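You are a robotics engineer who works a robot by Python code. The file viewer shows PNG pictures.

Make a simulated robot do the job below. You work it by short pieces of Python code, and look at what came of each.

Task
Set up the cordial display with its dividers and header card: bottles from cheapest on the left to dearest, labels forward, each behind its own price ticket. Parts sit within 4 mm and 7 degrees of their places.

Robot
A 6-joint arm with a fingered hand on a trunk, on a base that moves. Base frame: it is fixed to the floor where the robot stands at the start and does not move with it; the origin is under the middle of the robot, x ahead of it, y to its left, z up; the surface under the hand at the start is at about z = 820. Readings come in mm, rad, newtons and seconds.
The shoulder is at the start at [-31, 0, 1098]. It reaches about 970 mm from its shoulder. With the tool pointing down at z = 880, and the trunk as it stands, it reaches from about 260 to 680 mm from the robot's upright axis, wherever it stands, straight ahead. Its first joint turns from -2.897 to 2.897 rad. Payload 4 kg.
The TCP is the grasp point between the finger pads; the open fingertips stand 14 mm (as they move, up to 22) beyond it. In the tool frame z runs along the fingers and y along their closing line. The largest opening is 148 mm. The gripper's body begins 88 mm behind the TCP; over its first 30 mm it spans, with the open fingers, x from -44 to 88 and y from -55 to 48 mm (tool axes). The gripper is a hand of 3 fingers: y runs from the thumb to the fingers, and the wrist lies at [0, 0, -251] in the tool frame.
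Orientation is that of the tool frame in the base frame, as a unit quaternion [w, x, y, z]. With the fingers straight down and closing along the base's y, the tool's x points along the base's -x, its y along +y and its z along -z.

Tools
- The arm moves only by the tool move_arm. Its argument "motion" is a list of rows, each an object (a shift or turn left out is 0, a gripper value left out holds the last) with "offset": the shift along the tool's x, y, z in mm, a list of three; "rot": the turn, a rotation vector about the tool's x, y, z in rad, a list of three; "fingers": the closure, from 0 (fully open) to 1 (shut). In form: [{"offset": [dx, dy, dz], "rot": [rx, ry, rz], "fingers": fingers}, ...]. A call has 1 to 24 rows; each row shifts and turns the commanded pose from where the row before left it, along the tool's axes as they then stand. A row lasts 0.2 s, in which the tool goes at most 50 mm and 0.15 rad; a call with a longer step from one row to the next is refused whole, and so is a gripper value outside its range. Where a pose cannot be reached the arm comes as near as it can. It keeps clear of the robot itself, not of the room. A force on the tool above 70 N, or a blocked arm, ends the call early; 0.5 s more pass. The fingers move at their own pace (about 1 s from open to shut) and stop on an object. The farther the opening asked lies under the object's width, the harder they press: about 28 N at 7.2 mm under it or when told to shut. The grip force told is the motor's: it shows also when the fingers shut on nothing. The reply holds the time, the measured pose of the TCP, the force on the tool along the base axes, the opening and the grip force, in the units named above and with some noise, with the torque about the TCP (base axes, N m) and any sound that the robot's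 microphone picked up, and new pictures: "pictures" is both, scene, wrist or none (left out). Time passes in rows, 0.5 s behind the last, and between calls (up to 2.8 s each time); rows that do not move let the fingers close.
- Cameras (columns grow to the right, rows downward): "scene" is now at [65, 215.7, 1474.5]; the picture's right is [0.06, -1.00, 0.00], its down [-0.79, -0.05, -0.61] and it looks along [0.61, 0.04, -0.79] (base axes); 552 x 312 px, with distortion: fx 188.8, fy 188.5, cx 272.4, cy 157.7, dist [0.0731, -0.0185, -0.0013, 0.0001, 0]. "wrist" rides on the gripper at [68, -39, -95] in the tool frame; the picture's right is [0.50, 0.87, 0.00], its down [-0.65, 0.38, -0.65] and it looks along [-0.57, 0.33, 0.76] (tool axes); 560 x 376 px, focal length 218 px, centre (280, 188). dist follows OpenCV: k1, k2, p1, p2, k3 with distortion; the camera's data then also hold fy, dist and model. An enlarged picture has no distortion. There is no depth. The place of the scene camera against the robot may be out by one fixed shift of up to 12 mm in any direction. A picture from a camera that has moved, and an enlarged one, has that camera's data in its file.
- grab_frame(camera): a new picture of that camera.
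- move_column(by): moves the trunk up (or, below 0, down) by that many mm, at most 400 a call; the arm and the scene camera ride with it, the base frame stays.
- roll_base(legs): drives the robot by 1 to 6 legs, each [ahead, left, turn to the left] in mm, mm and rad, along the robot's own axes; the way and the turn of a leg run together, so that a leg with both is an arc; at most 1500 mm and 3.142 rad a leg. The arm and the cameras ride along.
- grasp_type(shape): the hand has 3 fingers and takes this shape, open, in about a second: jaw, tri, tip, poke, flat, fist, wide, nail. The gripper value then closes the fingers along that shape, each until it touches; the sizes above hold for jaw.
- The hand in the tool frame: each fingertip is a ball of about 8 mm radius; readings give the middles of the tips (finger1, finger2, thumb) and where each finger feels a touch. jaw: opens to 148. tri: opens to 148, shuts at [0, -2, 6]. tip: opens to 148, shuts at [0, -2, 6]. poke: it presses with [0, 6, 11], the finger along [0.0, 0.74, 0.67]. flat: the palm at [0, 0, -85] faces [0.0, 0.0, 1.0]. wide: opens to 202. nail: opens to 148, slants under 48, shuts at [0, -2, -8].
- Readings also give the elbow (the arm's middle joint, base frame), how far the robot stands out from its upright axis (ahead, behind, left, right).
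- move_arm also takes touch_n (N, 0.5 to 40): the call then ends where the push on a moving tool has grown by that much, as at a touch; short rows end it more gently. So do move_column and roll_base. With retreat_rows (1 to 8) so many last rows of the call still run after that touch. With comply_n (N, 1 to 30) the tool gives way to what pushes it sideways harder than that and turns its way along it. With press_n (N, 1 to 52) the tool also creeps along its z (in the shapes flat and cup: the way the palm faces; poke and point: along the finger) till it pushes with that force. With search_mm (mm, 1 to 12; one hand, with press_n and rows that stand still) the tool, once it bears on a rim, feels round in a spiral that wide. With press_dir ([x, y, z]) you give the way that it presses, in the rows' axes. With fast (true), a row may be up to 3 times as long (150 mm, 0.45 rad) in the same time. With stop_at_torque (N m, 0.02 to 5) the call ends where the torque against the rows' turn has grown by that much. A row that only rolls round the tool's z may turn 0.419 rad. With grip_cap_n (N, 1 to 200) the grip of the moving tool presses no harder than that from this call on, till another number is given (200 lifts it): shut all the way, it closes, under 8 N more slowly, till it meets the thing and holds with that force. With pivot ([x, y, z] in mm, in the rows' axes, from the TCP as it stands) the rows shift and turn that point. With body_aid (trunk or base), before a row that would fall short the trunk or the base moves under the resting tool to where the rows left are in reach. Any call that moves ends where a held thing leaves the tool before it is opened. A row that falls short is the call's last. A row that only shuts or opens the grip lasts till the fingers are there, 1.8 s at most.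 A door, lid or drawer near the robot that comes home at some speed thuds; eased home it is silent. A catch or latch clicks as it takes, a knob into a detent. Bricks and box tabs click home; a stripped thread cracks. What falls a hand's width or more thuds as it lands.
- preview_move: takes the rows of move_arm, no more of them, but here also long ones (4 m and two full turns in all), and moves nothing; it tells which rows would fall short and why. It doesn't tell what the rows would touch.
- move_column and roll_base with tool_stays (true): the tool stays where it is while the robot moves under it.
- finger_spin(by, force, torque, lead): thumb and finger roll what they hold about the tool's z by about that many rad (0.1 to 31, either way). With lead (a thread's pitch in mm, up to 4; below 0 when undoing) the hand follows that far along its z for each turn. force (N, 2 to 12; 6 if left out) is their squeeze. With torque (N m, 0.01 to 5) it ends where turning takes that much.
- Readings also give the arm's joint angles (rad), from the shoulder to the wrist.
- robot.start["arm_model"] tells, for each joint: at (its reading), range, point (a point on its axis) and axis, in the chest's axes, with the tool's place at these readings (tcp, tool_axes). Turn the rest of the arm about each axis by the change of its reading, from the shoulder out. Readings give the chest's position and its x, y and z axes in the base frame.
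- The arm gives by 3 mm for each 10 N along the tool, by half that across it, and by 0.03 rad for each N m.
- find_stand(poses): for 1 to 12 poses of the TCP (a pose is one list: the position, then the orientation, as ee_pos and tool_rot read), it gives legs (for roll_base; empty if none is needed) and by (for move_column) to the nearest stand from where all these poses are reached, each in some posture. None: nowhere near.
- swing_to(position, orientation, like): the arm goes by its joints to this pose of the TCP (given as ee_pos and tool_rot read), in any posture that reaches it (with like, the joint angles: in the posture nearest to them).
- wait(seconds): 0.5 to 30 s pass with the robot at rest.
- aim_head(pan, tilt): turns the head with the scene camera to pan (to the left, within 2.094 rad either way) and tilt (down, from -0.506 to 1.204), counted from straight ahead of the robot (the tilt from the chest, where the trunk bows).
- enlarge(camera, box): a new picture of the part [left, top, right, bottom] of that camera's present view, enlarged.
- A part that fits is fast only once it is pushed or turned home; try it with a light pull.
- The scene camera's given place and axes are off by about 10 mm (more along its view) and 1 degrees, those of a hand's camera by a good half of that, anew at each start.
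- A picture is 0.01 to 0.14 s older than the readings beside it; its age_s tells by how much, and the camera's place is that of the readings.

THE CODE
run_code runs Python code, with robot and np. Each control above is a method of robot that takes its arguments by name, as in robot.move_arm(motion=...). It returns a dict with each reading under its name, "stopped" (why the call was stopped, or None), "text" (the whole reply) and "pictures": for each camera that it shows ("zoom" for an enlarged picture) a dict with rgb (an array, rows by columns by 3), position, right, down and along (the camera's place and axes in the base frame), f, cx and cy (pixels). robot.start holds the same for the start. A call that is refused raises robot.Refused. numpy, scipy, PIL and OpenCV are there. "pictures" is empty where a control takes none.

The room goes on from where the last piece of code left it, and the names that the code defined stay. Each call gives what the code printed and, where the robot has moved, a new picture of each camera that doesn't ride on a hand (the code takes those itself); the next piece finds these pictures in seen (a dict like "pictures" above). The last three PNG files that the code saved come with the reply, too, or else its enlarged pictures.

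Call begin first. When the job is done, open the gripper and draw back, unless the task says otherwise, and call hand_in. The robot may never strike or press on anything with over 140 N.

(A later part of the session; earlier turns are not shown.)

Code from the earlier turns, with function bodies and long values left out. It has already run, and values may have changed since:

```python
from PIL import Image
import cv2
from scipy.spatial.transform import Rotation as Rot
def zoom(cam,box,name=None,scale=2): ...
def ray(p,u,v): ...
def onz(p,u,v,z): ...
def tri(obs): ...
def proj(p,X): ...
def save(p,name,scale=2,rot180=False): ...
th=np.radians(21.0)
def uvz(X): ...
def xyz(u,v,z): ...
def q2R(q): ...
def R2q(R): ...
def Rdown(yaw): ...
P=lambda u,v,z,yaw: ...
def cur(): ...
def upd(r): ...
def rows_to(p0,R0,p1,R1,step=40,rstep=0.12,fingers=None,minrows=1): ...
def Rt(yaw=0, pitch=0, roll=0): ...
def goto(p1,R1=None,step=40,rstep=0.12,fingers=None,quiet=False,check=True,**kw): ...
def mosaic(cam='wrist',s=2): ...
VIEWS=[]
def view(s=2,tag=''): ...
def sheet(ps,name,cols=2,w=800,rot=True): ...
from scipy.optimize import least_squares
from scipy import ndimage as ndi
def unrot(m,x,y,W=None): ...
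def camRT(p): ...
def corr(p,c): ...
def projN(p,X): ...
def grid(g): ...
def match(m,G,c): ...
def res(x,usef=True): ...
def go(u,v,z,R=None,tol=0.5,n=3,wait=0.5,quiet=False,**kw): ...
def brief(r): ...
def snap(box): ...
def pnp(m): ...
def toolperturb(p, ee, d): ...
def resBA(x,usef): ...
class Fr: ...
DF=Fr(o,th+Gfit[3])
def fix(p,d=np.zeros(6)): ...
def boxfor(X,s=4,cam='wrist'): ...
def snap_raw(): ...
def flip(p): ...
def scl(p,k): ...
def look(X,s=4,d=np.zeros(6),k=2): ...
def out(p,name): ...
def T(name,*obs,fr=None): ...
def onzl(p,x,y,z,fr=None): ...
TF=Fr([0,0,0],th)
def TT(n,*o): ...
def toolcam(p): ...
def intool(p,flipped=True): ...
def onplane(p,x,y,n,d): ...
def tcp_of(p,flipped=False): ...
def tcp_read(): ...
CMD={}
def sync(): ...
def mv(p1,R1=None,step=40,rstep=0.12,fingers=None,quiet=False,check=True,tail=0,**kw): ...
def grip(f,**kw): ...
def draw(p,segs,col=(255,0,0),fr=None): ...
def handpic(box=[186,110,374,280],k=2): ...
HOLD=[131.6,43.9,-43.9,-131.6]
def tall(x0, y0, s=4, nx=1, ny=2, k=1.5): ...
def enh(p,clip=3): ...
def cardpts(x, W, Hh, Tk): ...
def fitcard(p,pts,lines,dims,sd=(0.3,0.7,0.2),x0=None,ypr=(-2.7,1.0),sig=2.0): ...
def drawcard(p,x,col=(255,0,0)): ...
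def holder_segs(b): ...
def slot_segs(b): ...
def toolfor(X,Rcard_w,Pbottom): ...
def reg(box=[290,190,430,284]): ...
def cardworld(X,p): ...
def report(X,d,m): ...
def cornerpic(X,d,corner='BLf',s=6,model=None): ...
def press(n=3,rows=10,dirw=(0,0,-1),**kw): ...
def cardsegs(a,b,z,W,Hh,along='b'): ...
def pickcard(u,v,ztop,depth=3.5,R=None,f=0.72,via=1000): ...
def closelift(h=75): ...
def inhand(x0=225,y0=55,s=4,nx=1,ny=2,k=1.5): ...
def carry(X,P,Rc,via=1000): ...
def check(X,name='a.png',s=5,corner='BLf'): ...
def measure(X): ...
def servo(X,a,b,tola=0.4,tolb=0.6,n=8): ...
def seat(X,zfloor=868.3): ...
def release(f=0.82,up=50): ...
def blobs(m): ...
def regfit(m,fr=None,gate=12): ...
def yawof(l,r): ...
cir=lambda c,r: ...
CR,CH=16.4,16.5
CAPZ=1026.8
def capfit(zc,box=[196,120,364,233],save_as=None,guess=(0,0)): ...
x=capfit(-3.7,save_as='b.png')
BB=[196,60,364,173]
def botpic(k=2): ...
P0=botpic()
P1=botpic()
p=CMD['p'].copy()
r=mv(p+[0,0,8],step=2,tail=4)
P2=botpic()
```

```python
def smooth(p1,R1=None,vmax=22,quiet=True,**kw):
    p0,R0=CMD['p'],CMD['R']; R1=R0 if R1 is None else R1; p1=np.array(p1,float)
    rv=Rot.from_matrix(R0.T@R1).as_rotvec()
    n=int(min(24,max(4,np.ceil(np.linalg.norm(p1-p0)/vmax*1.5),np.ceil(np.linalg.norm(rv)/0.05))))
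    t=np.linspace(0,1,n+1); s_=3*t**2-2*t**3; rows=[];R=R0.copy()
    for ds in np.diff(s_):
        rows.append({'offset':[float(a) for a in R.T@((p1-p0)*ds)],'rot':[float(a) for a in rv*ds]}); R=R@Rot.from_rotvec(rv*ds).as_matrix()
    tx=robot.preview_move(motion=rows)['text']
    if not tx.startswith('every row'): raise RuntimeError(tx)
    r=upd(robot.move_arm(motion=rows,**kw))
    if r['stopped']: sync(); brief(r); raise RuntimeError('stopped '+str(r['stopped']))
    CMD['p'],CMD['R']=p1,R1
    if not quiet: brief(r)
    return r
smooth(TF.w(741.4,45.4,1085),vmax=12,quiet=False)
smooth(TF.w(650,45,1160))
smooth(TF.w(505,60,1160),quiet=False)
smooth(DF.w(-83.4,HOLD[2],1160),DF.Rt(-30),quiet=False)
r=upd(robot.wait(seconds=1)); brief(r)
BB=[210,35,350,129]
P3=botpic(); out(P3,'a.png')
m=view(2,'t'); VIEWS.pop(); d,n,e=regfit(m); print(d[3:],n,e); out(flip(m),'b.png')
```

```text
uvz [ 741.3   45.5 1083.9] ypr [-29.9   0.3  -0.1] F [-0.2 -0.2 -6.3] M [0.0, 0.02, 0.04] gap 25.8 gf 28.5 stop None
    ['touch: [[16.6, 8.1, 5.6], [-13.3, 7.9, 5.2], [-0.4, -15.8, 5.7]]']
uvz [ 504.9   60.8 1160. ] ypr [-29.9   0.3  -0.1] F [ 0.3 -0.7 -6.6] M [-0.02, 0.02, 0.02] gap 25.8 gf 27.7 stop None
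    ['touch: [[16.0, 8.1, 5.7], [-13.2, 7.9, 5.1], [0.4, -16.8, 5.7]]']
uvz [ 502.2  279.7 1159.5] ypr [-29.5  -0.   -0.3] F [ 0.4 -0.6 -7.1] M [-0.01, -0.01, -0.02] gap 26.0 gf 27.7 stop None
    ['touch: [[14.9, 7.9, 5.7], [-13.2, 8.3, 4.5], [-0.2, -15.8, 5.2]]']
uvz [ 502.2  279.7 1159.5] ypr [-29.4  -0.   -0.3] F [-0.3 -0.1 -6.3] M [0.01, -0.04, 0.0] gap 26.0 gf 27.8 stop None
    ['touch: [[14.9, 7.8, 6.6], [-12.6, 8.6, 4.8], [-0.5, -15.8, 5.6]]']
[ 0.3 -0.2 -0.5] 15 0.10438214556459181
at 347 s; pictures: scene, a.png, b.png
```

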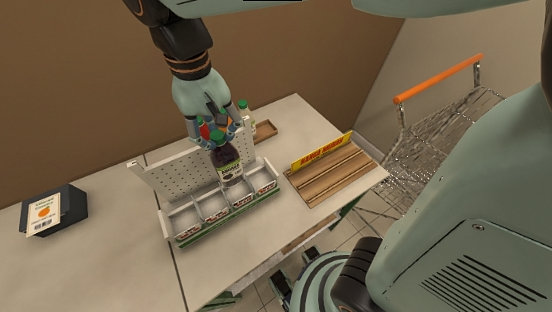

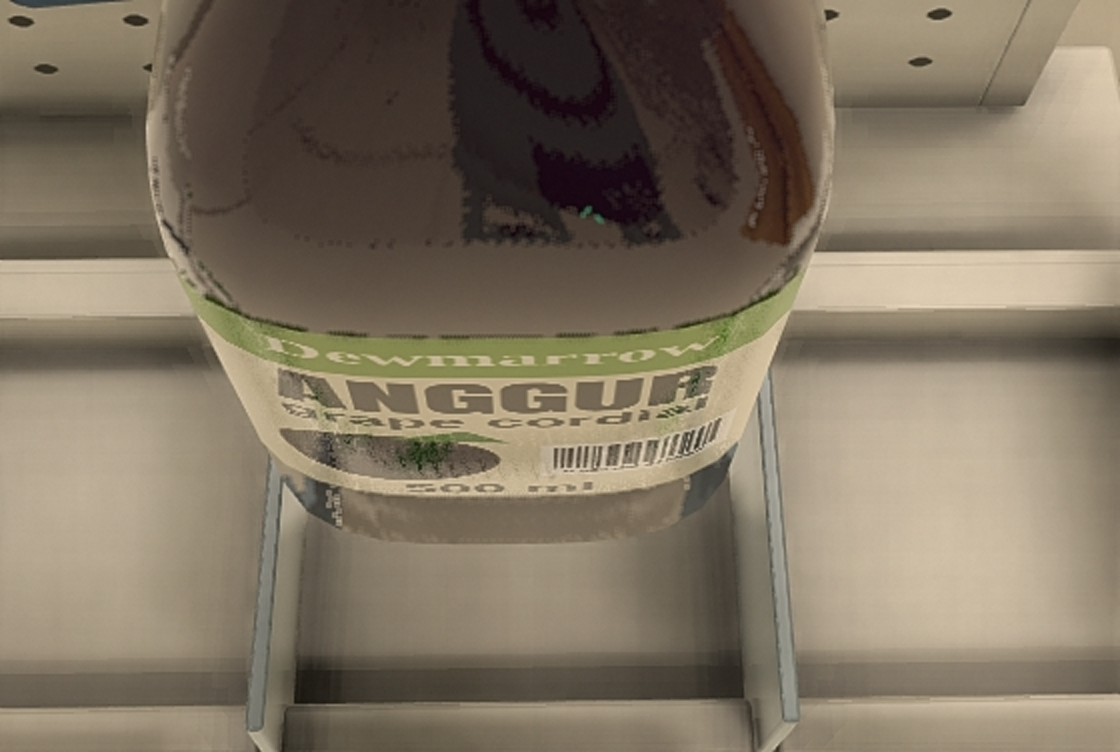

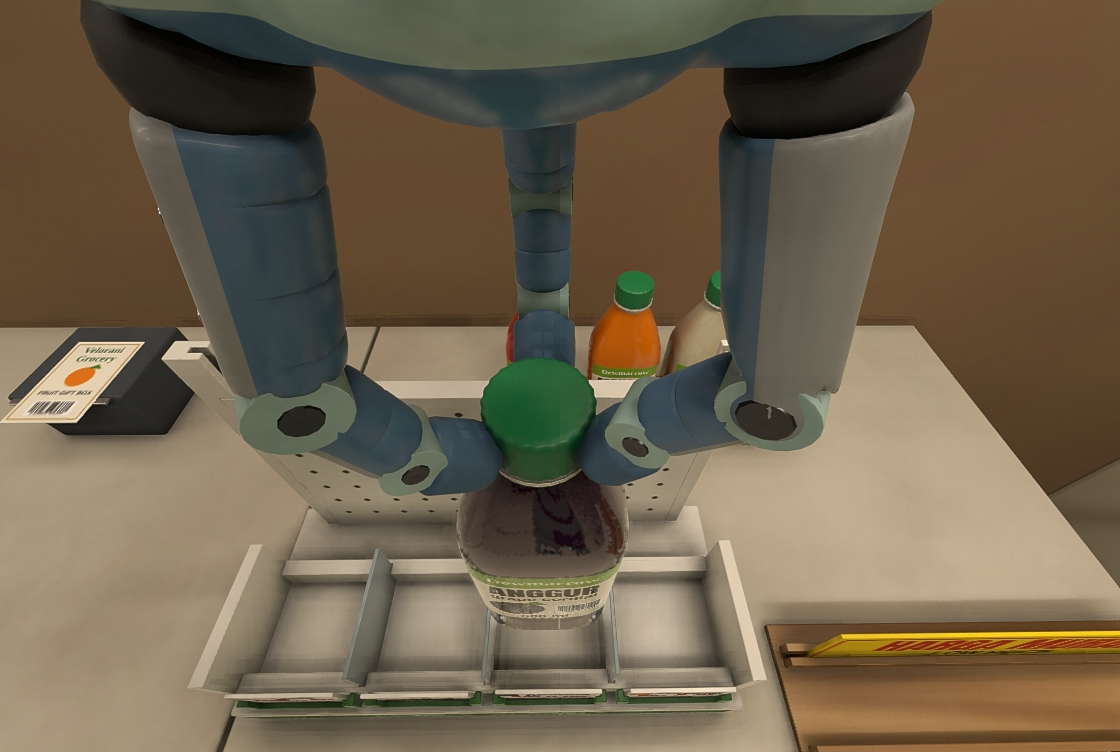

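```python
R30=np.array([[-np.cos(np.pi/6),0.5,0],[0.5,np.cos(np.pi/6),0],[0,0,-1.]])  # tool axes in (a,b,z) at yaw -30
print(Rot.from_euler('z',-th).as_matrix()@Rt(-30)-R30)
BM=dict(TL=(-16.7,32.5,-88.3),TR=(-16.7,-32.5,-88.3),BL=(-16.7,32.5,-162.5),BR=(-16.7,-32.5,-162.5))
def botfit(p,pts,cap):
    def f(x):
        Rb=R30.T@Rot.from_rotvec(x[:3]).as_matrix(); o=[]
        for k,uv in pts.items(): o+=list((proj(p,x[3:]+Rb@np.array(BM[k]))-uv)/4)
        o+=list((x[3:]-cap)/np.array([.4,.4,.8])); return np.array(o)
    s=least_squares(f,np.r_[0,0,0,cap]); x=s.x; Rb=R30.T@Rot.from_rotvec(x[:3]).as_matrix()
    with np.printoptions(precision=2): print('rot',np.degrees(x[:3]),'cap',x[3:],'res',s.fun)
    return x[3:],Rb
BH=203.5
cap=capfit(-3.6)
cb,Rb=botfit(P3,dict(TL=(181,268),TR=(808,262),BL=(268,445),BR=(738,438)),cap)
def botworld(cb,Rb,p):
    t,R=tcp_of(p); top=DF.l(t+R@cb); bot=DF.l(t+R@(cb+Rb@np.array([0,0,-BH])))
    print('cap',top,'bottom',bot,'rot',np.degrees(Rot.from_matrix(DF.R.T@R@Rb).as_rotvec())); return top,bot
botworld(cb,Rb,fix(m,d))
def superell(a,b,z,A=24,B=36,n=3.5):
    t=np.linspace(0,2*np.pi,80); return np.stack([a+A*np.sign(np.cos(t))*abs(np.cos(t))**(2/n),b+B*np.sign(np.sin(t))*abs(np.sin(t))**(2/n),z+0*t],1)
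out(draw(P3,[cb+superell(0,0,z)@Rb.T for z in (-88.3,-162.5,-BH+3)]),'a.png')
```

```text
[[-0.  0.  0.]
 [ 0.  0.  0.]
 [ 0.  0.  0.]]
cap in tool [-0.9  1.1 -3.6] med res 0.14
rot [0.33 0.05 0.33] cap [-0.77  0.93 -3.36] res [ 0.19 -0.25 -0.71 -0.5  -0.53  0.11  0.9   0.32  0.23 -0.39  0.3 ]
cap [ -82.5  -43.4 1162.8] bottom [-82.7 -42.8 959.3] rot [0.2 0.1 0.1]
at 347 s; pictures: a.png
```

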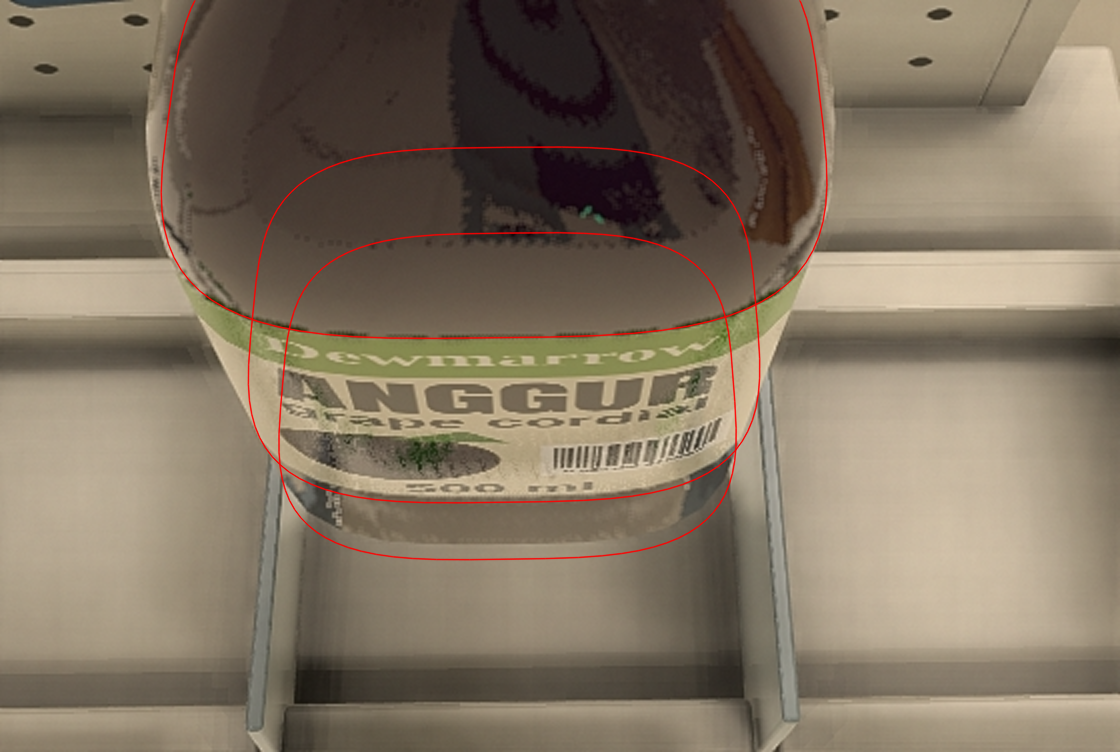

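```python
def bot_target(cb,Rb,a,b,z):
    Rtool=DF.R@Rb.T
    return DF.w(a,b,z)-Rtool@(cb+Rb@np.array([0,0,-BH])),Rtool
def yawonly(Rb):
    rv=Rot.from_matrix(R30@Rb).as_rotvec(); return R30.T@Rot.from_rotvec([0,0,rv[2]]).as_matrix()
def botmeasure(cb,Rb):
    m=view(2,'t'); VIEWS.pop(); d,n,e=regfit(m); print('reg',d[3:],n,round(e,2)); return botworld(cb,Rb,fix(m,d))+(m,d)
def lower(cb,Rb,b):
    p,R=bot_target(cb,yawonly(Rb),-83.4,b,940)
    smooth(p,R,vmax=8)
    top,bot,m,d=botmeasure(cb,Rb)
    err=DF.R@np.array([-83.4-(bot[0]+top[0])/2,b-(bot[1]+top[1])/2,0])
    r=mv(CMD['p']+err+[0,0,878-bot[2]],step=5,touch_n=3)
    if r['stopped']: return None
    return botmeasure(cb,Rb)
o=lower(cb,Rb,HOLD[2]); out(flip(o[2]),'a.png')
```

```text
reg [ 0.   0.3 -1. ] 15 0.11
cap [ -82.8  -43.6 1142.5] bottom [-83.2 -43.1 939. ] rot [0.1 0.1 0.1]
uvz [ 499.2  279.8 1078.3] ypr [-29.4  -0.   -0.3] F [-0.1 -0.1 -6.4] M [0.01, 0.0, -0.02] gap 26.0 gf 28.2 stop None
    ['touch: [[15.2, 7.3, 6.2], [-13.1, 8.1, 5.0], [-0.3, -16.2, 6.3]]']
    read-cmd [-0.9 -0.3 -0.8]
reg [-0.7 -0.6  0.2] 19 0.19
cap [ -84.2  -45.4 1081.7] bottom [-84.8 -44.9 878.2] rot [0.1 0.2 0.1]
at 351 s; pictures: scene, a.png
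```

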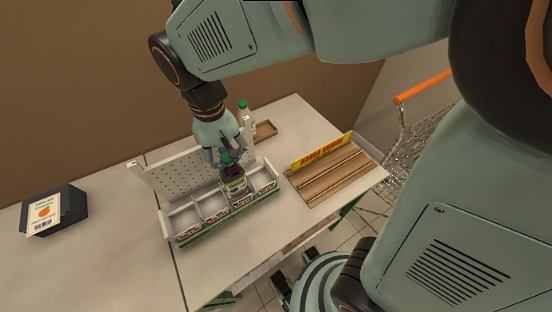

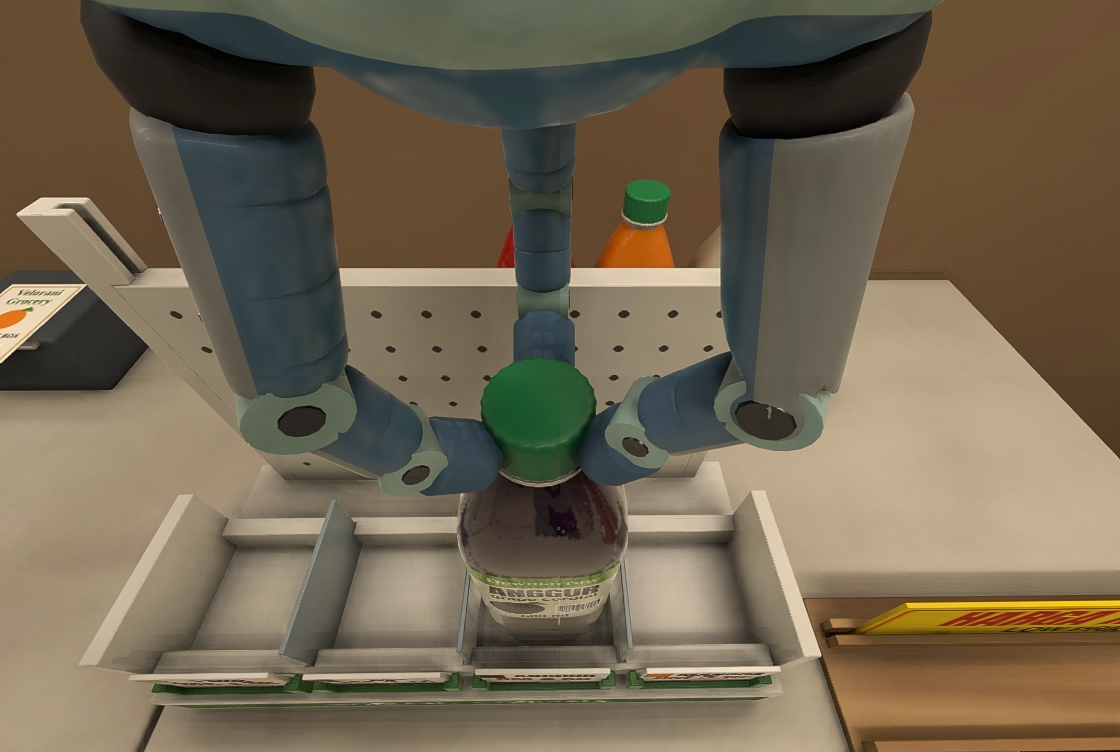

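```python
def setdown(cb,Rb,b,o):
    for i in range(4):
        top,bot=o[:2]; e=np.array([-83.4-bot[0],b-bot[1],0])
        if np.abs(e).max()<0.8: break
        mv(CMD['p']+DF.R@e,quiet=True,tail=2); o=botmeasure(cb,Rb)
    bot=o[1]
    r=mv(CMD['p']+[0,0,866-bot[2]],step=1.2,touch_n=5)
    r=upd(robot.wait(seconds=0.7)); brief(r)
    return r,botmeasure(cb,Rb)
r,o=setdown(cb,Rb,HOLD[2],o)
```

```text
reg [ 0.  -0.5  0.2] 19 0.19
cap [ -83.4  -44.5 1080.8] bottom [-83.9 -43.9 877.3] rot [0.2 0.1 0.2]
uvz [ 502.6  279.2 1066.5] ypr [-29.5  -0.   -0.3] F [-0.8  0.4 -6.3] M [-0.01, 0.03, 0.01] gap 26.2 gf 27.5 stop None
    ['touch: [[15.9, 8.1, 6.0], [-13.8, 8.4, 5.1], [-0.2, -15.6, 5.6]]']
    read-cmd [ 1.1 -1.9 -1.3]
uvz [ 502.6  279.2 1066.5] ypr [-29.4  -0.   -0.3] F [-0.2 -0.1 -6. ] M [0.03, 0.0, -0.01] gap 26.2 gf 27.8 stop None
    ['touch: [[16.3, 7.8, 6.2], [-13.0, 8.6, 5.0], [0.0, -16.8, 6.4]]']
reg [-1.  -1.   0.3] 22 0.17
cap [ -81.8  -44.9 1070.5] bottom [-82.2 -44.3 867. ] rot [0.2 0.1 0.1]
at 356 s; pictures: scene, 931_zoom.png, 932_zoom.png, 933_zoom.png
```

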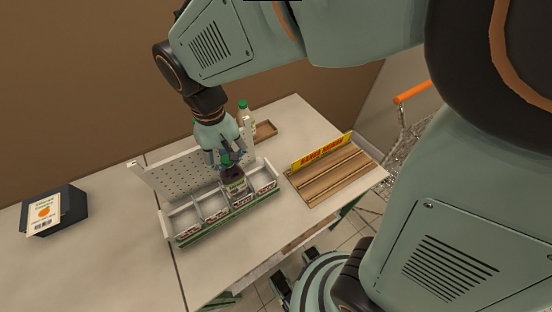

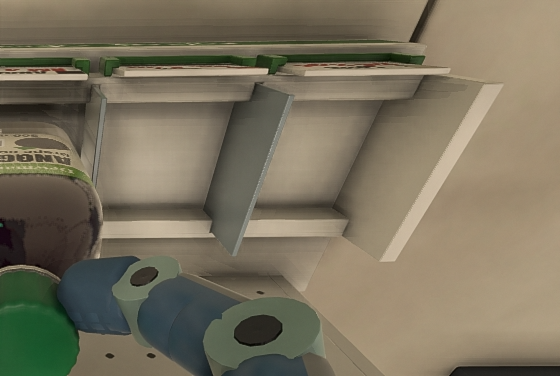

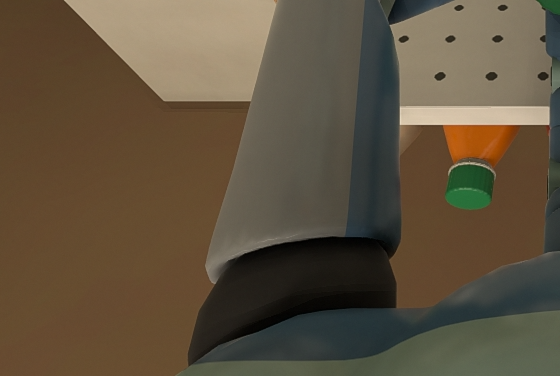

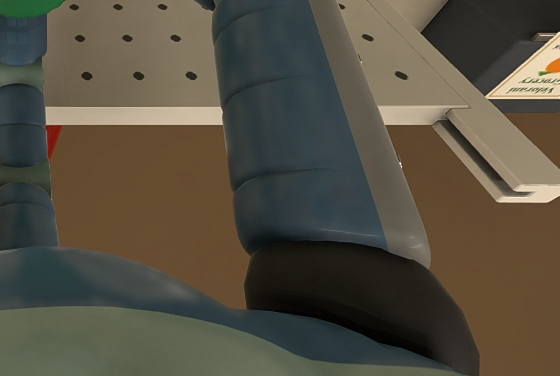

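```python
r=mv(CMD['p']+DF.R@np.array([-0.6,0.3,-6]),step=0.8,touch_n=4)
r=upd(robot.wait(seconds=0.7)); brief(r)
o=botmeasure(cb,Rb); out(flip(o[2]),'a.png')
```

```text
uvz [ 501.   281.3 1064.7] ypr [-29.4  -0.   -0.3] F [ 0.2  0.5 -6. ] M [-0.01, 0.02, -0.01] gap 26.3 gf 27.5 stop stopped in row 8: the force on the tool changed by as much as was asked; the commanded pose now lies on the row's line, as far along as the tool got
    ['touch: [[15.6, 8.0, 5.8], [-13.2, 8.0, 4.9], [-0.4, -15.8, 5.5]]', "stopped in row 8: the force on the tool changed by as much as was asked; the commanded pose now lies on the row's line, as far along as the tool got"]
    read-cmd [ 0.  -0.2  2.9]
uvz [ 502.1  279.1 1062.4] ypr [-29.5   0.1  -0.2] F [ 0.1  0.  -6.1] M [0.01, -0.02, 0.01] gap 26.3 gf 28.3 stop None
    ['touch: [[14.9, 7.8, 5.6], [-13.3, 7.9, 4.8], [0.4, -15.8, 5.2]]']
reg [0.6 0.2 0. ] 23 0.19
cap [ -83.1  -43.8 1067.1] bottom [-83.5 -43.2 863.6] rot [0.2 0.1 0.1]
at 359 s; pictures: scene, a.png
```

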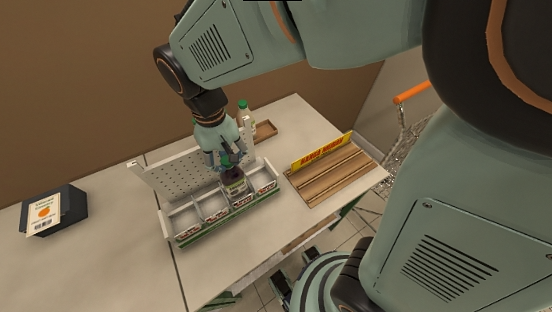

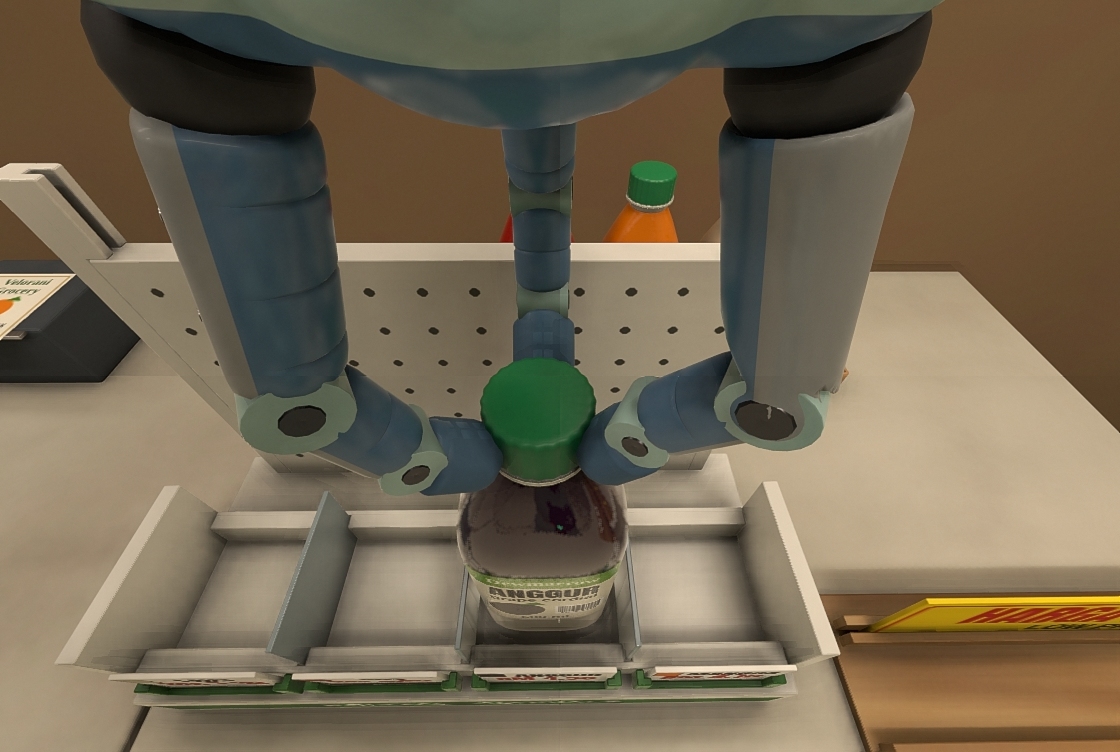

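```python
BH=200.
def unload():
    for i in range(5):
        r=upd(robot.wait(seconds=0.6)); fz=r['mean force'][2]; print('  fz',fz)
        if fz>-2.0: return True
        mv(CMD['p']+[0,0,-min(1.6,0.3*abs(fz)+0.3)],quiet=True,check=False)
    return False
sync(); CMD['R']=bot_target(cb,yawonly(Rb),0,0,0)[1]
if unload():
    o=botmeasure(cb,Rb)
    grip(0.72); grip(0.6)
    mv(CMD['p']+[0,0,45],step=10)
    m=view(2,'t'); VIEWS.pop(); d,n,e=regfit(m); Pm=flip(fix(m,d))
    out(draw(Pm,cir((-83.4,HOLD[2],1067),16.4)+[superell(-83.4,HOLD[2],1067-88.3)],fr=DF),'a.png')
```

```text
fz -6.15
  fz -0.77
reg [-1.6  0.3 -0.3] 24 0.21
cap [ -83.5  -43.6 1066.7] bottom [-83.9 -42.9 866.7] rot [0.2 0.1 0.2]
uvz [ 501.7  281.4 1063.1] ypr [-29.4  -0.   -0.3] F [ 0.2 -0.  -0.7] M [0.01, 0.03, 0.05] gap 41.7 gf 0.0 stop None
    tips [[24.9, 14.2, 5.9], [-24.9, 15.4, 5.7], [-0.6, -28.4, 6.3]]
uvz [ 501.8  281.4 1063.1] ypr [-29.4  -0.   -0.3] F [-0.1 -0.3 -0.1] M [0.01, -0.01, -0.03] gap 58.1 gf 0.1 stop None
    tips [[31.5, 18.6, 5.4], [-31.9, 18.9, 6.0], [0.2, -38.4, 5.5]]
uvz [ 499.7  279.8 1107.8] ypr [-29.5  -0.1  -0.2] F [-0.6  0.1  0.2] M [0.01, 0.03, -0.04] gap 58.1 gf 0.1 stop None
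    read-cmd [-1.5 -0.1  1.3]
at 364 s; pictures: scene, a.png
```

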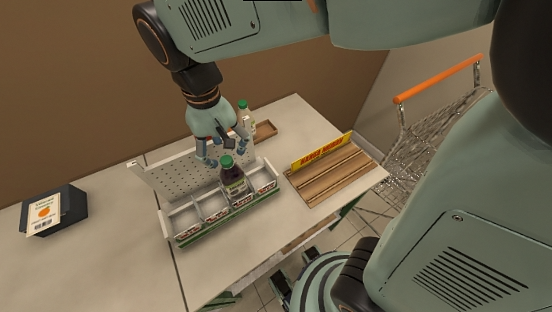

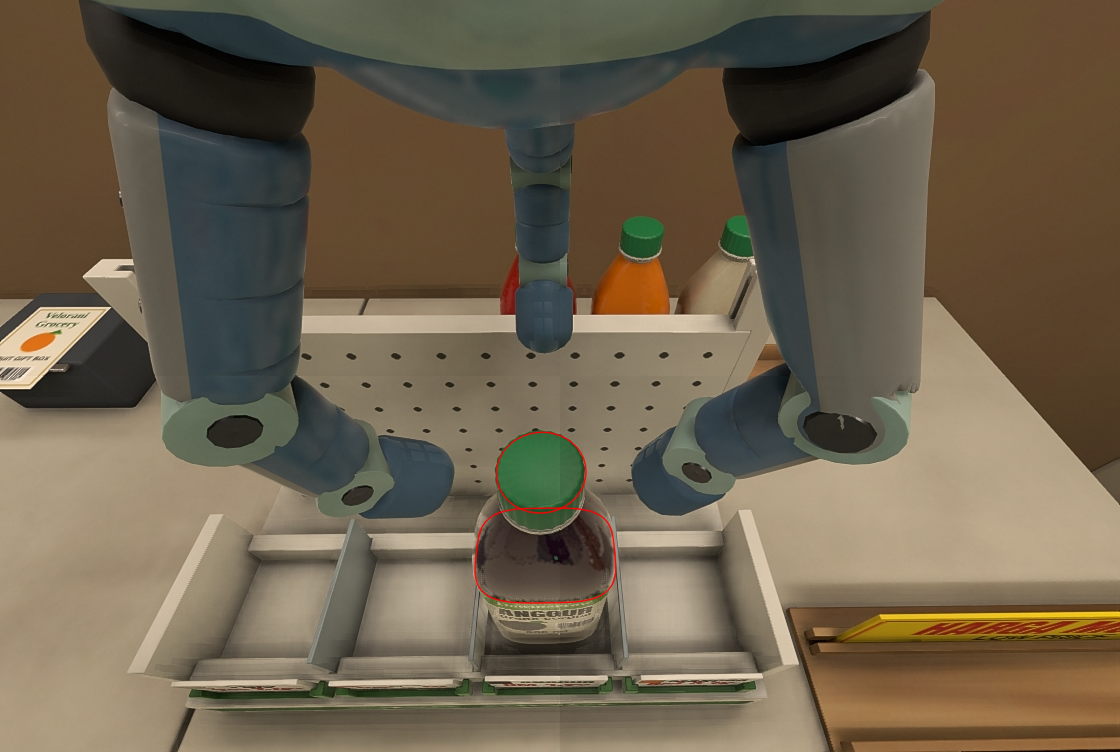

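```python
def approach_bottle(u,v,yaw=0):
    p=CMD['p'].copy(); p[2]=1150; mv(p,quiet=True)
    R=Rt(-30+yaw)
    mv(TF.w(660,v,1150),R,fingers=0.58,quiet=True)
    mv(TF.w(u,v,1100),R,step=25,quiet=True)
    mv(TF.w(u,v,1052),R,step=15,quiet=True)
    x=capfit(1052-CAPZ,[196,95,364,208],'a.png')
    assert np.hypot(x[0],x[1])<9
    p=CMD['p']+CMD['R']@np.array([x[0],x[1],0]); mv(p,quiet=True)
    p=p.copy(); p[2]=CAPZ-3.0
    r=mv(p,step=8,touch_n=4); assert not r['stopped']
    x=capfit(-3.6,save_as='a.png')
    if np.hypot(x[0],x[1])>1.3:
        mv(CMD['p']+CMD['R']@np.array([x[0],x[1],0]),quiet=True); x=capfit(-3.6,save_as='a.png')
    return x
approach_bottle(740,126,4)
out(botpic(),'b.png')
```

```text
cap in tool [ 1.7 -2.1 26. ] med res 0.13
uvz [ 736.8  125.8 1023.5] ypr [-25.8   0.   -0. ] F [-0.8 -0.3  0.7] M [0.04, -0.02, 0.01] gap 61.2 gf 0.2 stop None
    read-cmd [-0.8  1.  -0.3]
cap in tool [-1.7 -0.2 -1.9] med res 0.13
cap in tool [-0.5 -0.2 -1.9] med res 0.14
at 372 s; pictures: scene, a.png, b.png
```

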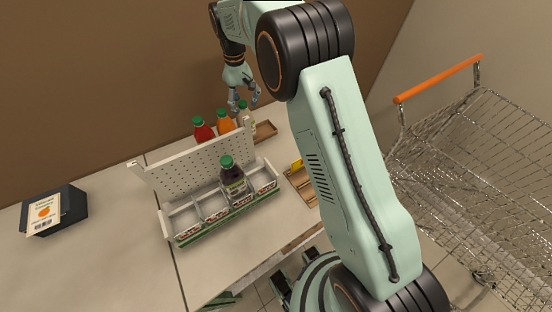

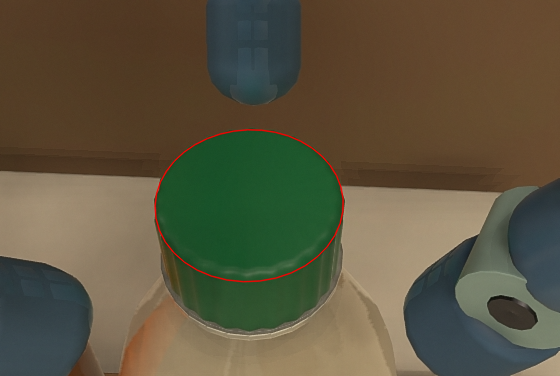

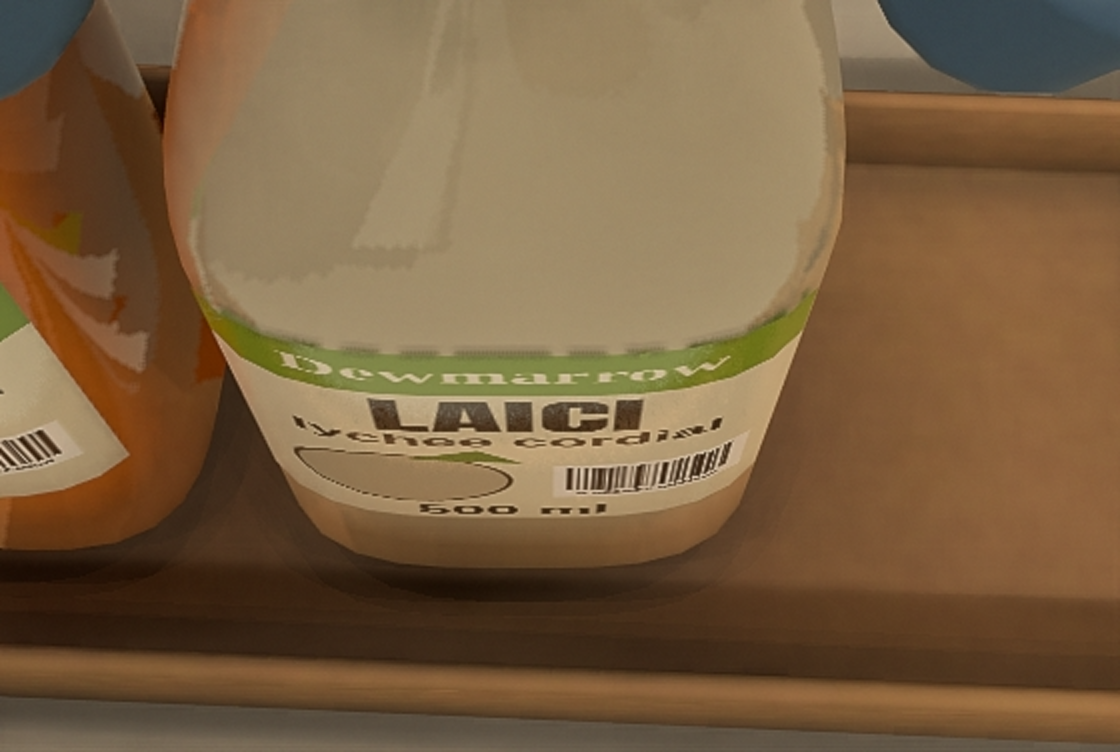

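```python
def gripbottle():
    upd(robot.move_arm(motion=[{'fingers':0.68}])); grip(1.0)
    upd(robot.wait(seconds=0.8))
    r=mv(CMD['p']+[0,0,8],step=2,tail=4)
    assert r['mean force'][2]<-4.5 and r['finger_gap']>22
def carrybottle(b,front=True):
    q=TF.l(CMD['p'])
    smooth(TF.w(q[0],q[1],1085),vmax=12)
    smooth(TF.w(720,55,1100),vmax=18)
    smooth(TF.w(630,45,1160))
    if front:
        smooth(TF.w(430,70,1160),DF.Rt(-30))
        smooth(DF.w(-160,b,1160),DF.Rt(-30),quiet=False)
    else:
        smooth(TF.w(503,60,1160),DF.Rt(-30))
    smooth(DF.w(-83.4,b,1160),DF.Rt(-30),vmax=15)
    r=upd(robot.wait(seconds=1)); brief(r)
p0,R0=TF.w(630,45,1160),Rt(-30)
mv(CMD['p']+[0,0,-1.2],quiet=True)
gripbottle()
carrybottle(HOLD[0])
P3=botpic(); out(P3,'a.png')
```

```text
uvz [ 739.   123.9 1022.7] ypr [-25.8   0.   -0. ] F [-0.1 -0.   0.4] M [-0.03, -0.02, 0.02] gap 26.7 gf 20.2 stop None
    ['touch: [[15.2, 9.1, 6.6], [-12.4, 7.4, 6.0], [0.1, -15.9, 5.6]]']
    tips [[19.9, 12.0, 5.7], [-18.6, 9.7, 5.9], [-0.2, -21.2, 5.6]]
uvz [ 740.   124.4 1029.9] ypr [-25.8   0.   -0. ] F [-0.1  0.2 -6.3] M [0.0, -0.01, 0.0] gap 26.2 gf 27.5 stop None
    ['touch: [[14.9, 10.0, 5.6], [-13.1, 7.7, 4.5], [0.4, -16.2, 5.7]]']
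    read-cmd [ 1.   0.5 -0.7]
uvz [ 423.9  459.3 1160.9] ypr [-29.3  -0.    0.1] F [ 0.  -0.5 -6.9] M [-0.02, -0.05, -0.01] gap 26.5 gf 28.5 stop None
    ['touch: [[14.9, 8.0, 5.5], [-12.8, 7.6, 5.7], [0.5, -16.4, 6.2]]']
uvz [ 500.8  457.5 1160.8] ypr [-29.3  -0.    0.1] F [-0.3  0.1 -6.2] M [0.01, -0.01, -0.02] gap 26.5 gf 28.0 stop None
    ['touch: [[14.6, 9.1, 5.6], [-13.1, 7.7, 5.4], [0.3, -16.2, 6.1]]']
at 394 s; pictures: scene, a.png
```

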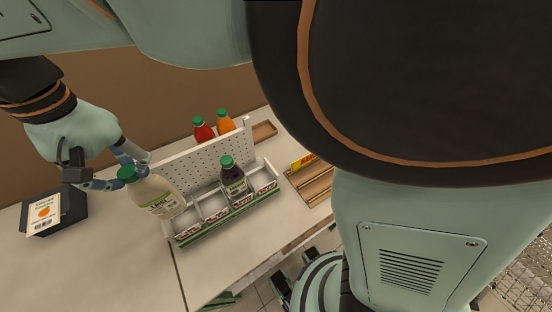

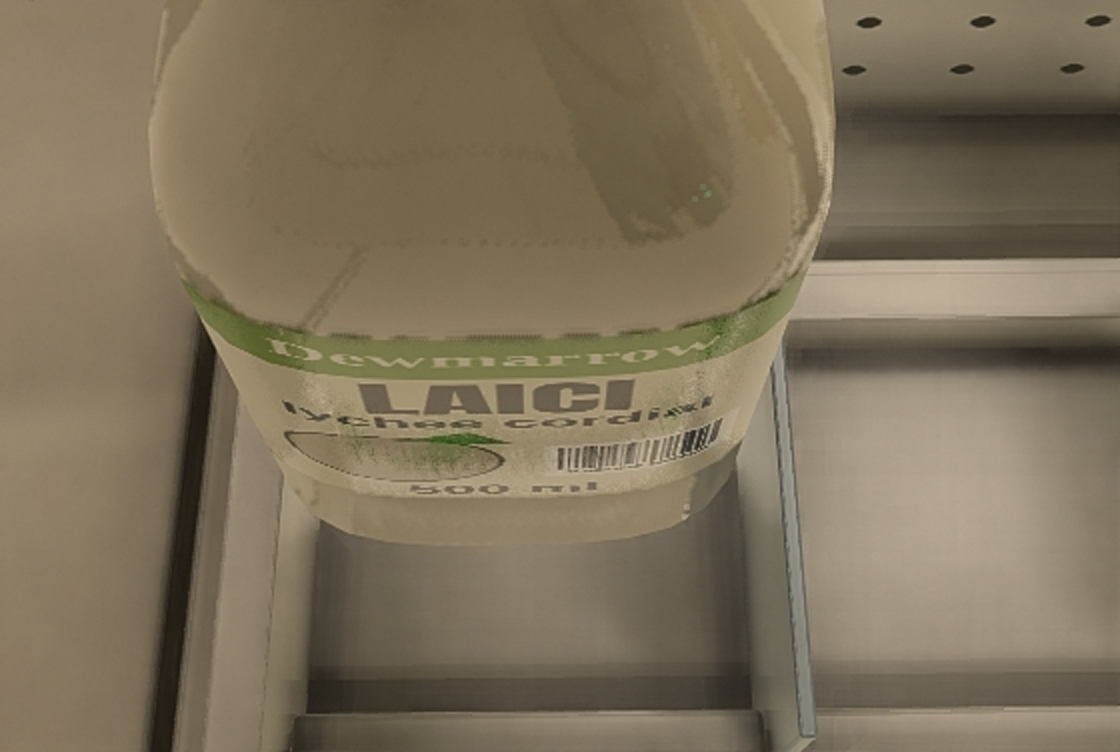

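```python
def finish_bottle(cb,Rb,b):
    o=lower(cb,Rb,b); assert o is not None
    for i in range(4):
        top,bot=o[:2]; e=np.array([-83.4-bot[0],b-bot[1],0])
        if np.abs(e).max()<0.9: break
        mv(CMD['p']+DF.R@e,quiet=True,tail=2); o=botmeasure(cb,Rb)
    Rk=CMD['R']
    r=mv(CMD['p']+[0,0,867.5-o[1][2]],step=1.5,touch_n=5,quiet=True); CMD['R']=Rk
    if r['stopped']: print('touched')
    ok=unload(); o=botmeasure(cb,Rb)
    return ok and abs(o[1][0]+83.4)<2 and abs(o[1][1]-b)<2 and abs(o[1][2]-867)<2.5
def letgo(b):
    upd(robot.move_arm(motion=[{'fingers':0.72}])); grip(0.62)
    mv(CMD['p']+[0,0,45],step=10)
    m=view(2,'t'); VIEWS.pop(); d,n,e=regfit(m); Pm=flip(fix(m,d))
    out(draw(Pm,cir((-83.4,b,1067),16.4)+[superell(-83.4,b,1067-88.3)],fr=DF),'c.png')
cap=capfit(-3.6)
cb,Rb=botfit(P3,dict(TL=(183,271),TR=(808,262),BL=(272,450),BR=(741,438)),cap)
if finish_bottle(cb,Rb,HOLD[0]): letgo(HOLD[0])
```

```text
cap in tool [-0.8  1.1 -3.1] med res 0.13
rot [0.17 0.1  0.65] cap [-0.69  1.06 -2.92] res [ 0.26  0.07 -0.38 -0.48 -0.74 -0.23  0.81  0.41  0.17 -0.16  0.26]
reg [ 0.4 -1.3 -0.1] 44 0.11
cap [ -82.2  132.1 1139.8] bottom [-82.7 132.9 939.8] rot [0.2 0.2 0.1]
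uvz [ 497.3  455.5 1074.8] ypr [-29.9  -0.    0.1] F [-0.5 -0.  -6.9] M [0.01, 0.01, 0.03] gap 26.0 gf 27.6 stop None
    ['touch: [[14.9, 8.9, 6.7], [-13.1, 8.2, 5.5], [0.2, -16.2, 5.8]]']
    read-cmd [-0.1  0.5 -0.4]
reg [ 0.1 -1.6 -0.1] 38 0.19
cap [ -83.7  131.2 1076.9] bottom [-84.3 131.8 876.9] rot [0.2 0.2 0.1]
  fz -6.55
  fz -4.93
  fz 1.47
reg [-0.3 -1.1 -0.5] 39 0.15
cap [ -84.2  130.7 1067. ] bottom [-84.7 131.6 867. ] rot [0.2 0.1 0.1]
uvz [ 497.9  456.7 1064.8] ypr [-29.9  -0.    0.1] F [ 0.2 -0.   0.1] M [0.03, 0.0, -0.01] gap 55.8 gf 0.0 stop None
    tips [[30.5, 18.1, 6.1], [-31.1, 18.0, 5.7], [-0.2, -36.3, 6.1]]
uvz [ 498.3  455.7 1108.6] ypr [-29.9  -0.    0.1] F [ 0.6 -0.2 -0.8] M [-0.02, -0.05, 0.02] gap 55.8 gf 0.0 stop None
    read-cmd [0.9 0.6 1. ]
at 408 s; pictures: scene, c.png
```

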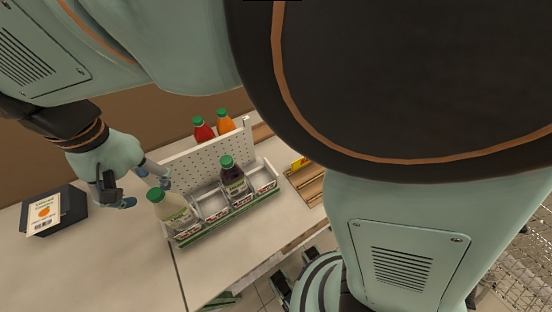

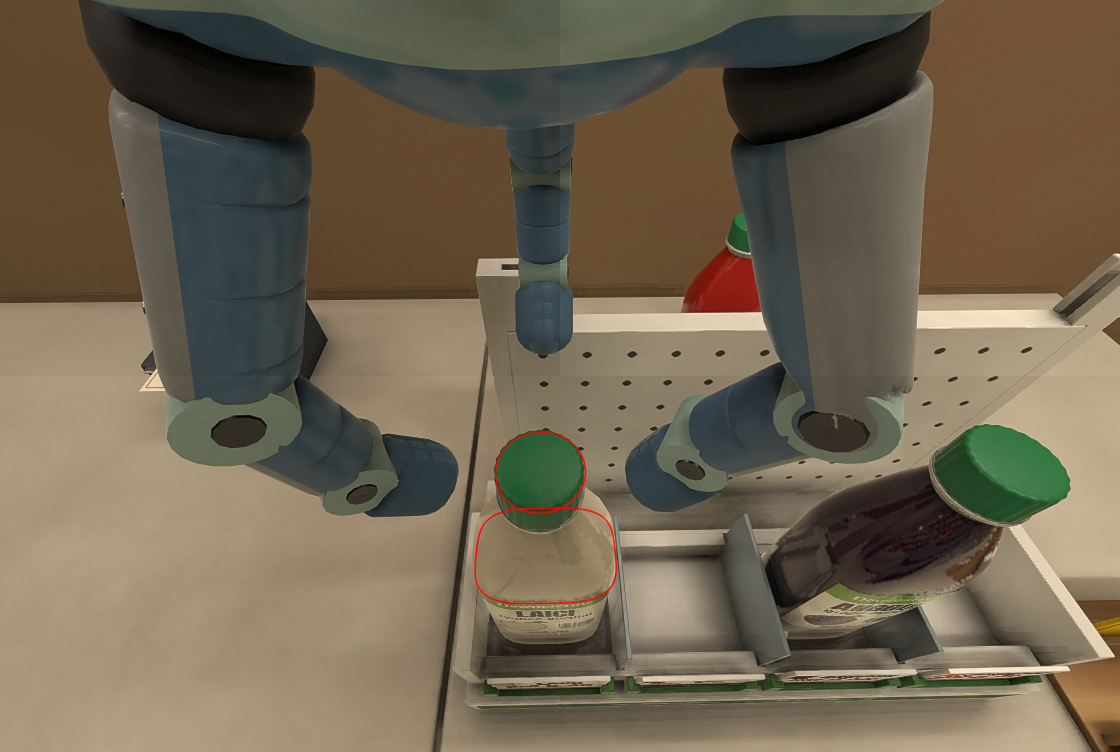

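```python
approach_bottle(735.5,208,0)
out(botpic(),'b.png')
```

```text
cap in tool [-0.6 -0.8 25.9] med res 0.1
uvz [ 736.8  206.7 1023.1] ypr [-29.7  -0.    0.1] F [-0.2  0.3  0.2] M [-0.01, 0.01, 0.01] gap 61.7 gf 0.1 stop None
    read-cmd [ 1.2 -0.3 -0.7]
cap in tool [-1.4  2.3 -3.5] med res 0.14
cap in tool [ 0.8  0.3 -3.4] med res 0.12
at 415 s; pictures: scene, a.png, b.png
```

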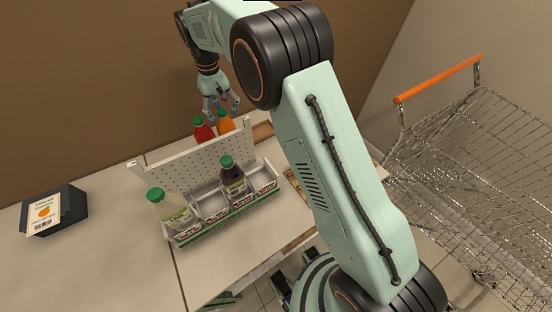

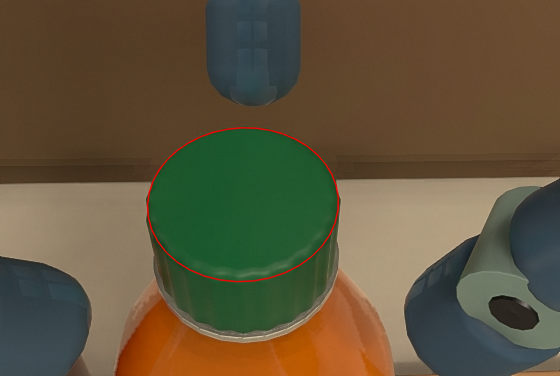

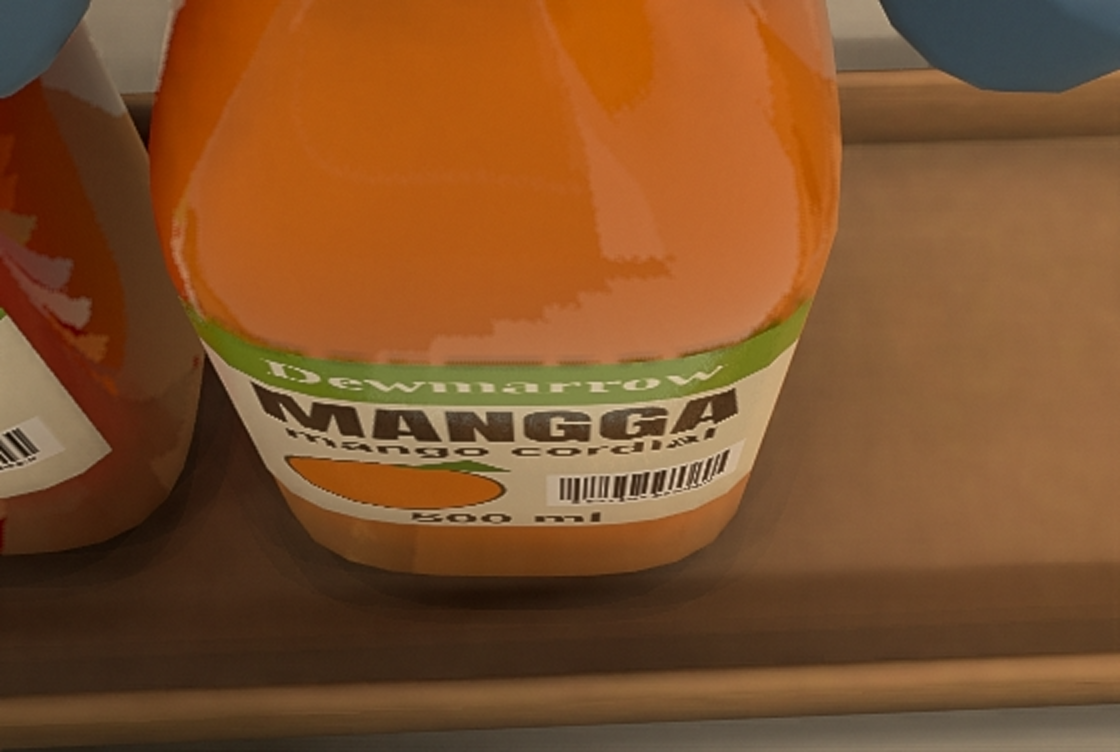

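```python
gripbottle()
carrybottle(HOLD[3],front=False)
P3=botpic(); out(P3,'a.png')
```

```text
uvz [ 738.7  208.1 1022.4] ypr [-29.7  -0.    0.1] F [-0.2 -0.1  0.6] M [0.02, 0.03, 0.0] gap 28.3 gf 19.3 stop None
    ['touch: [[16.2, 8.9, 5.8], [-11.9, 8.1, 5.1], [-0.3, -16.4, 6.1]]']
    tips [[19.9, 12.2, 5.8], [-16.9, 9.5, 5.1], [-0.3, -21.1, 5.6]]
uvz [ 737.4  208.8 1031.3] ypr [-29.7  -0.    0.1] F [-0.5  0.3 -6.4] M [0.02, 0.02, 0.01] gap 28.0 gf 28.1 stop None
    ['touch: [[16.1, 9.2, 4.7], [-12.1, 8.1, 5.6], [-0.4, -14.6, 5.1]]']
    read-cmd [-0.6  0.5 -0.5]
uvz [ 503.1  193.7 1160.1] ypr [-29.3  -0.   -0.3] F [-0.   0.3 -6.1] M [-0.03, 0.01, 0.02] gap 27.8 gf 27.8 stop None
    ['touch: [[15.2, 9.2, 5.1], [-12.3, 7.3, 5.6], [0.1, -15.4, 4.8]]']
at 434 s; pictures: scene, a.png
```

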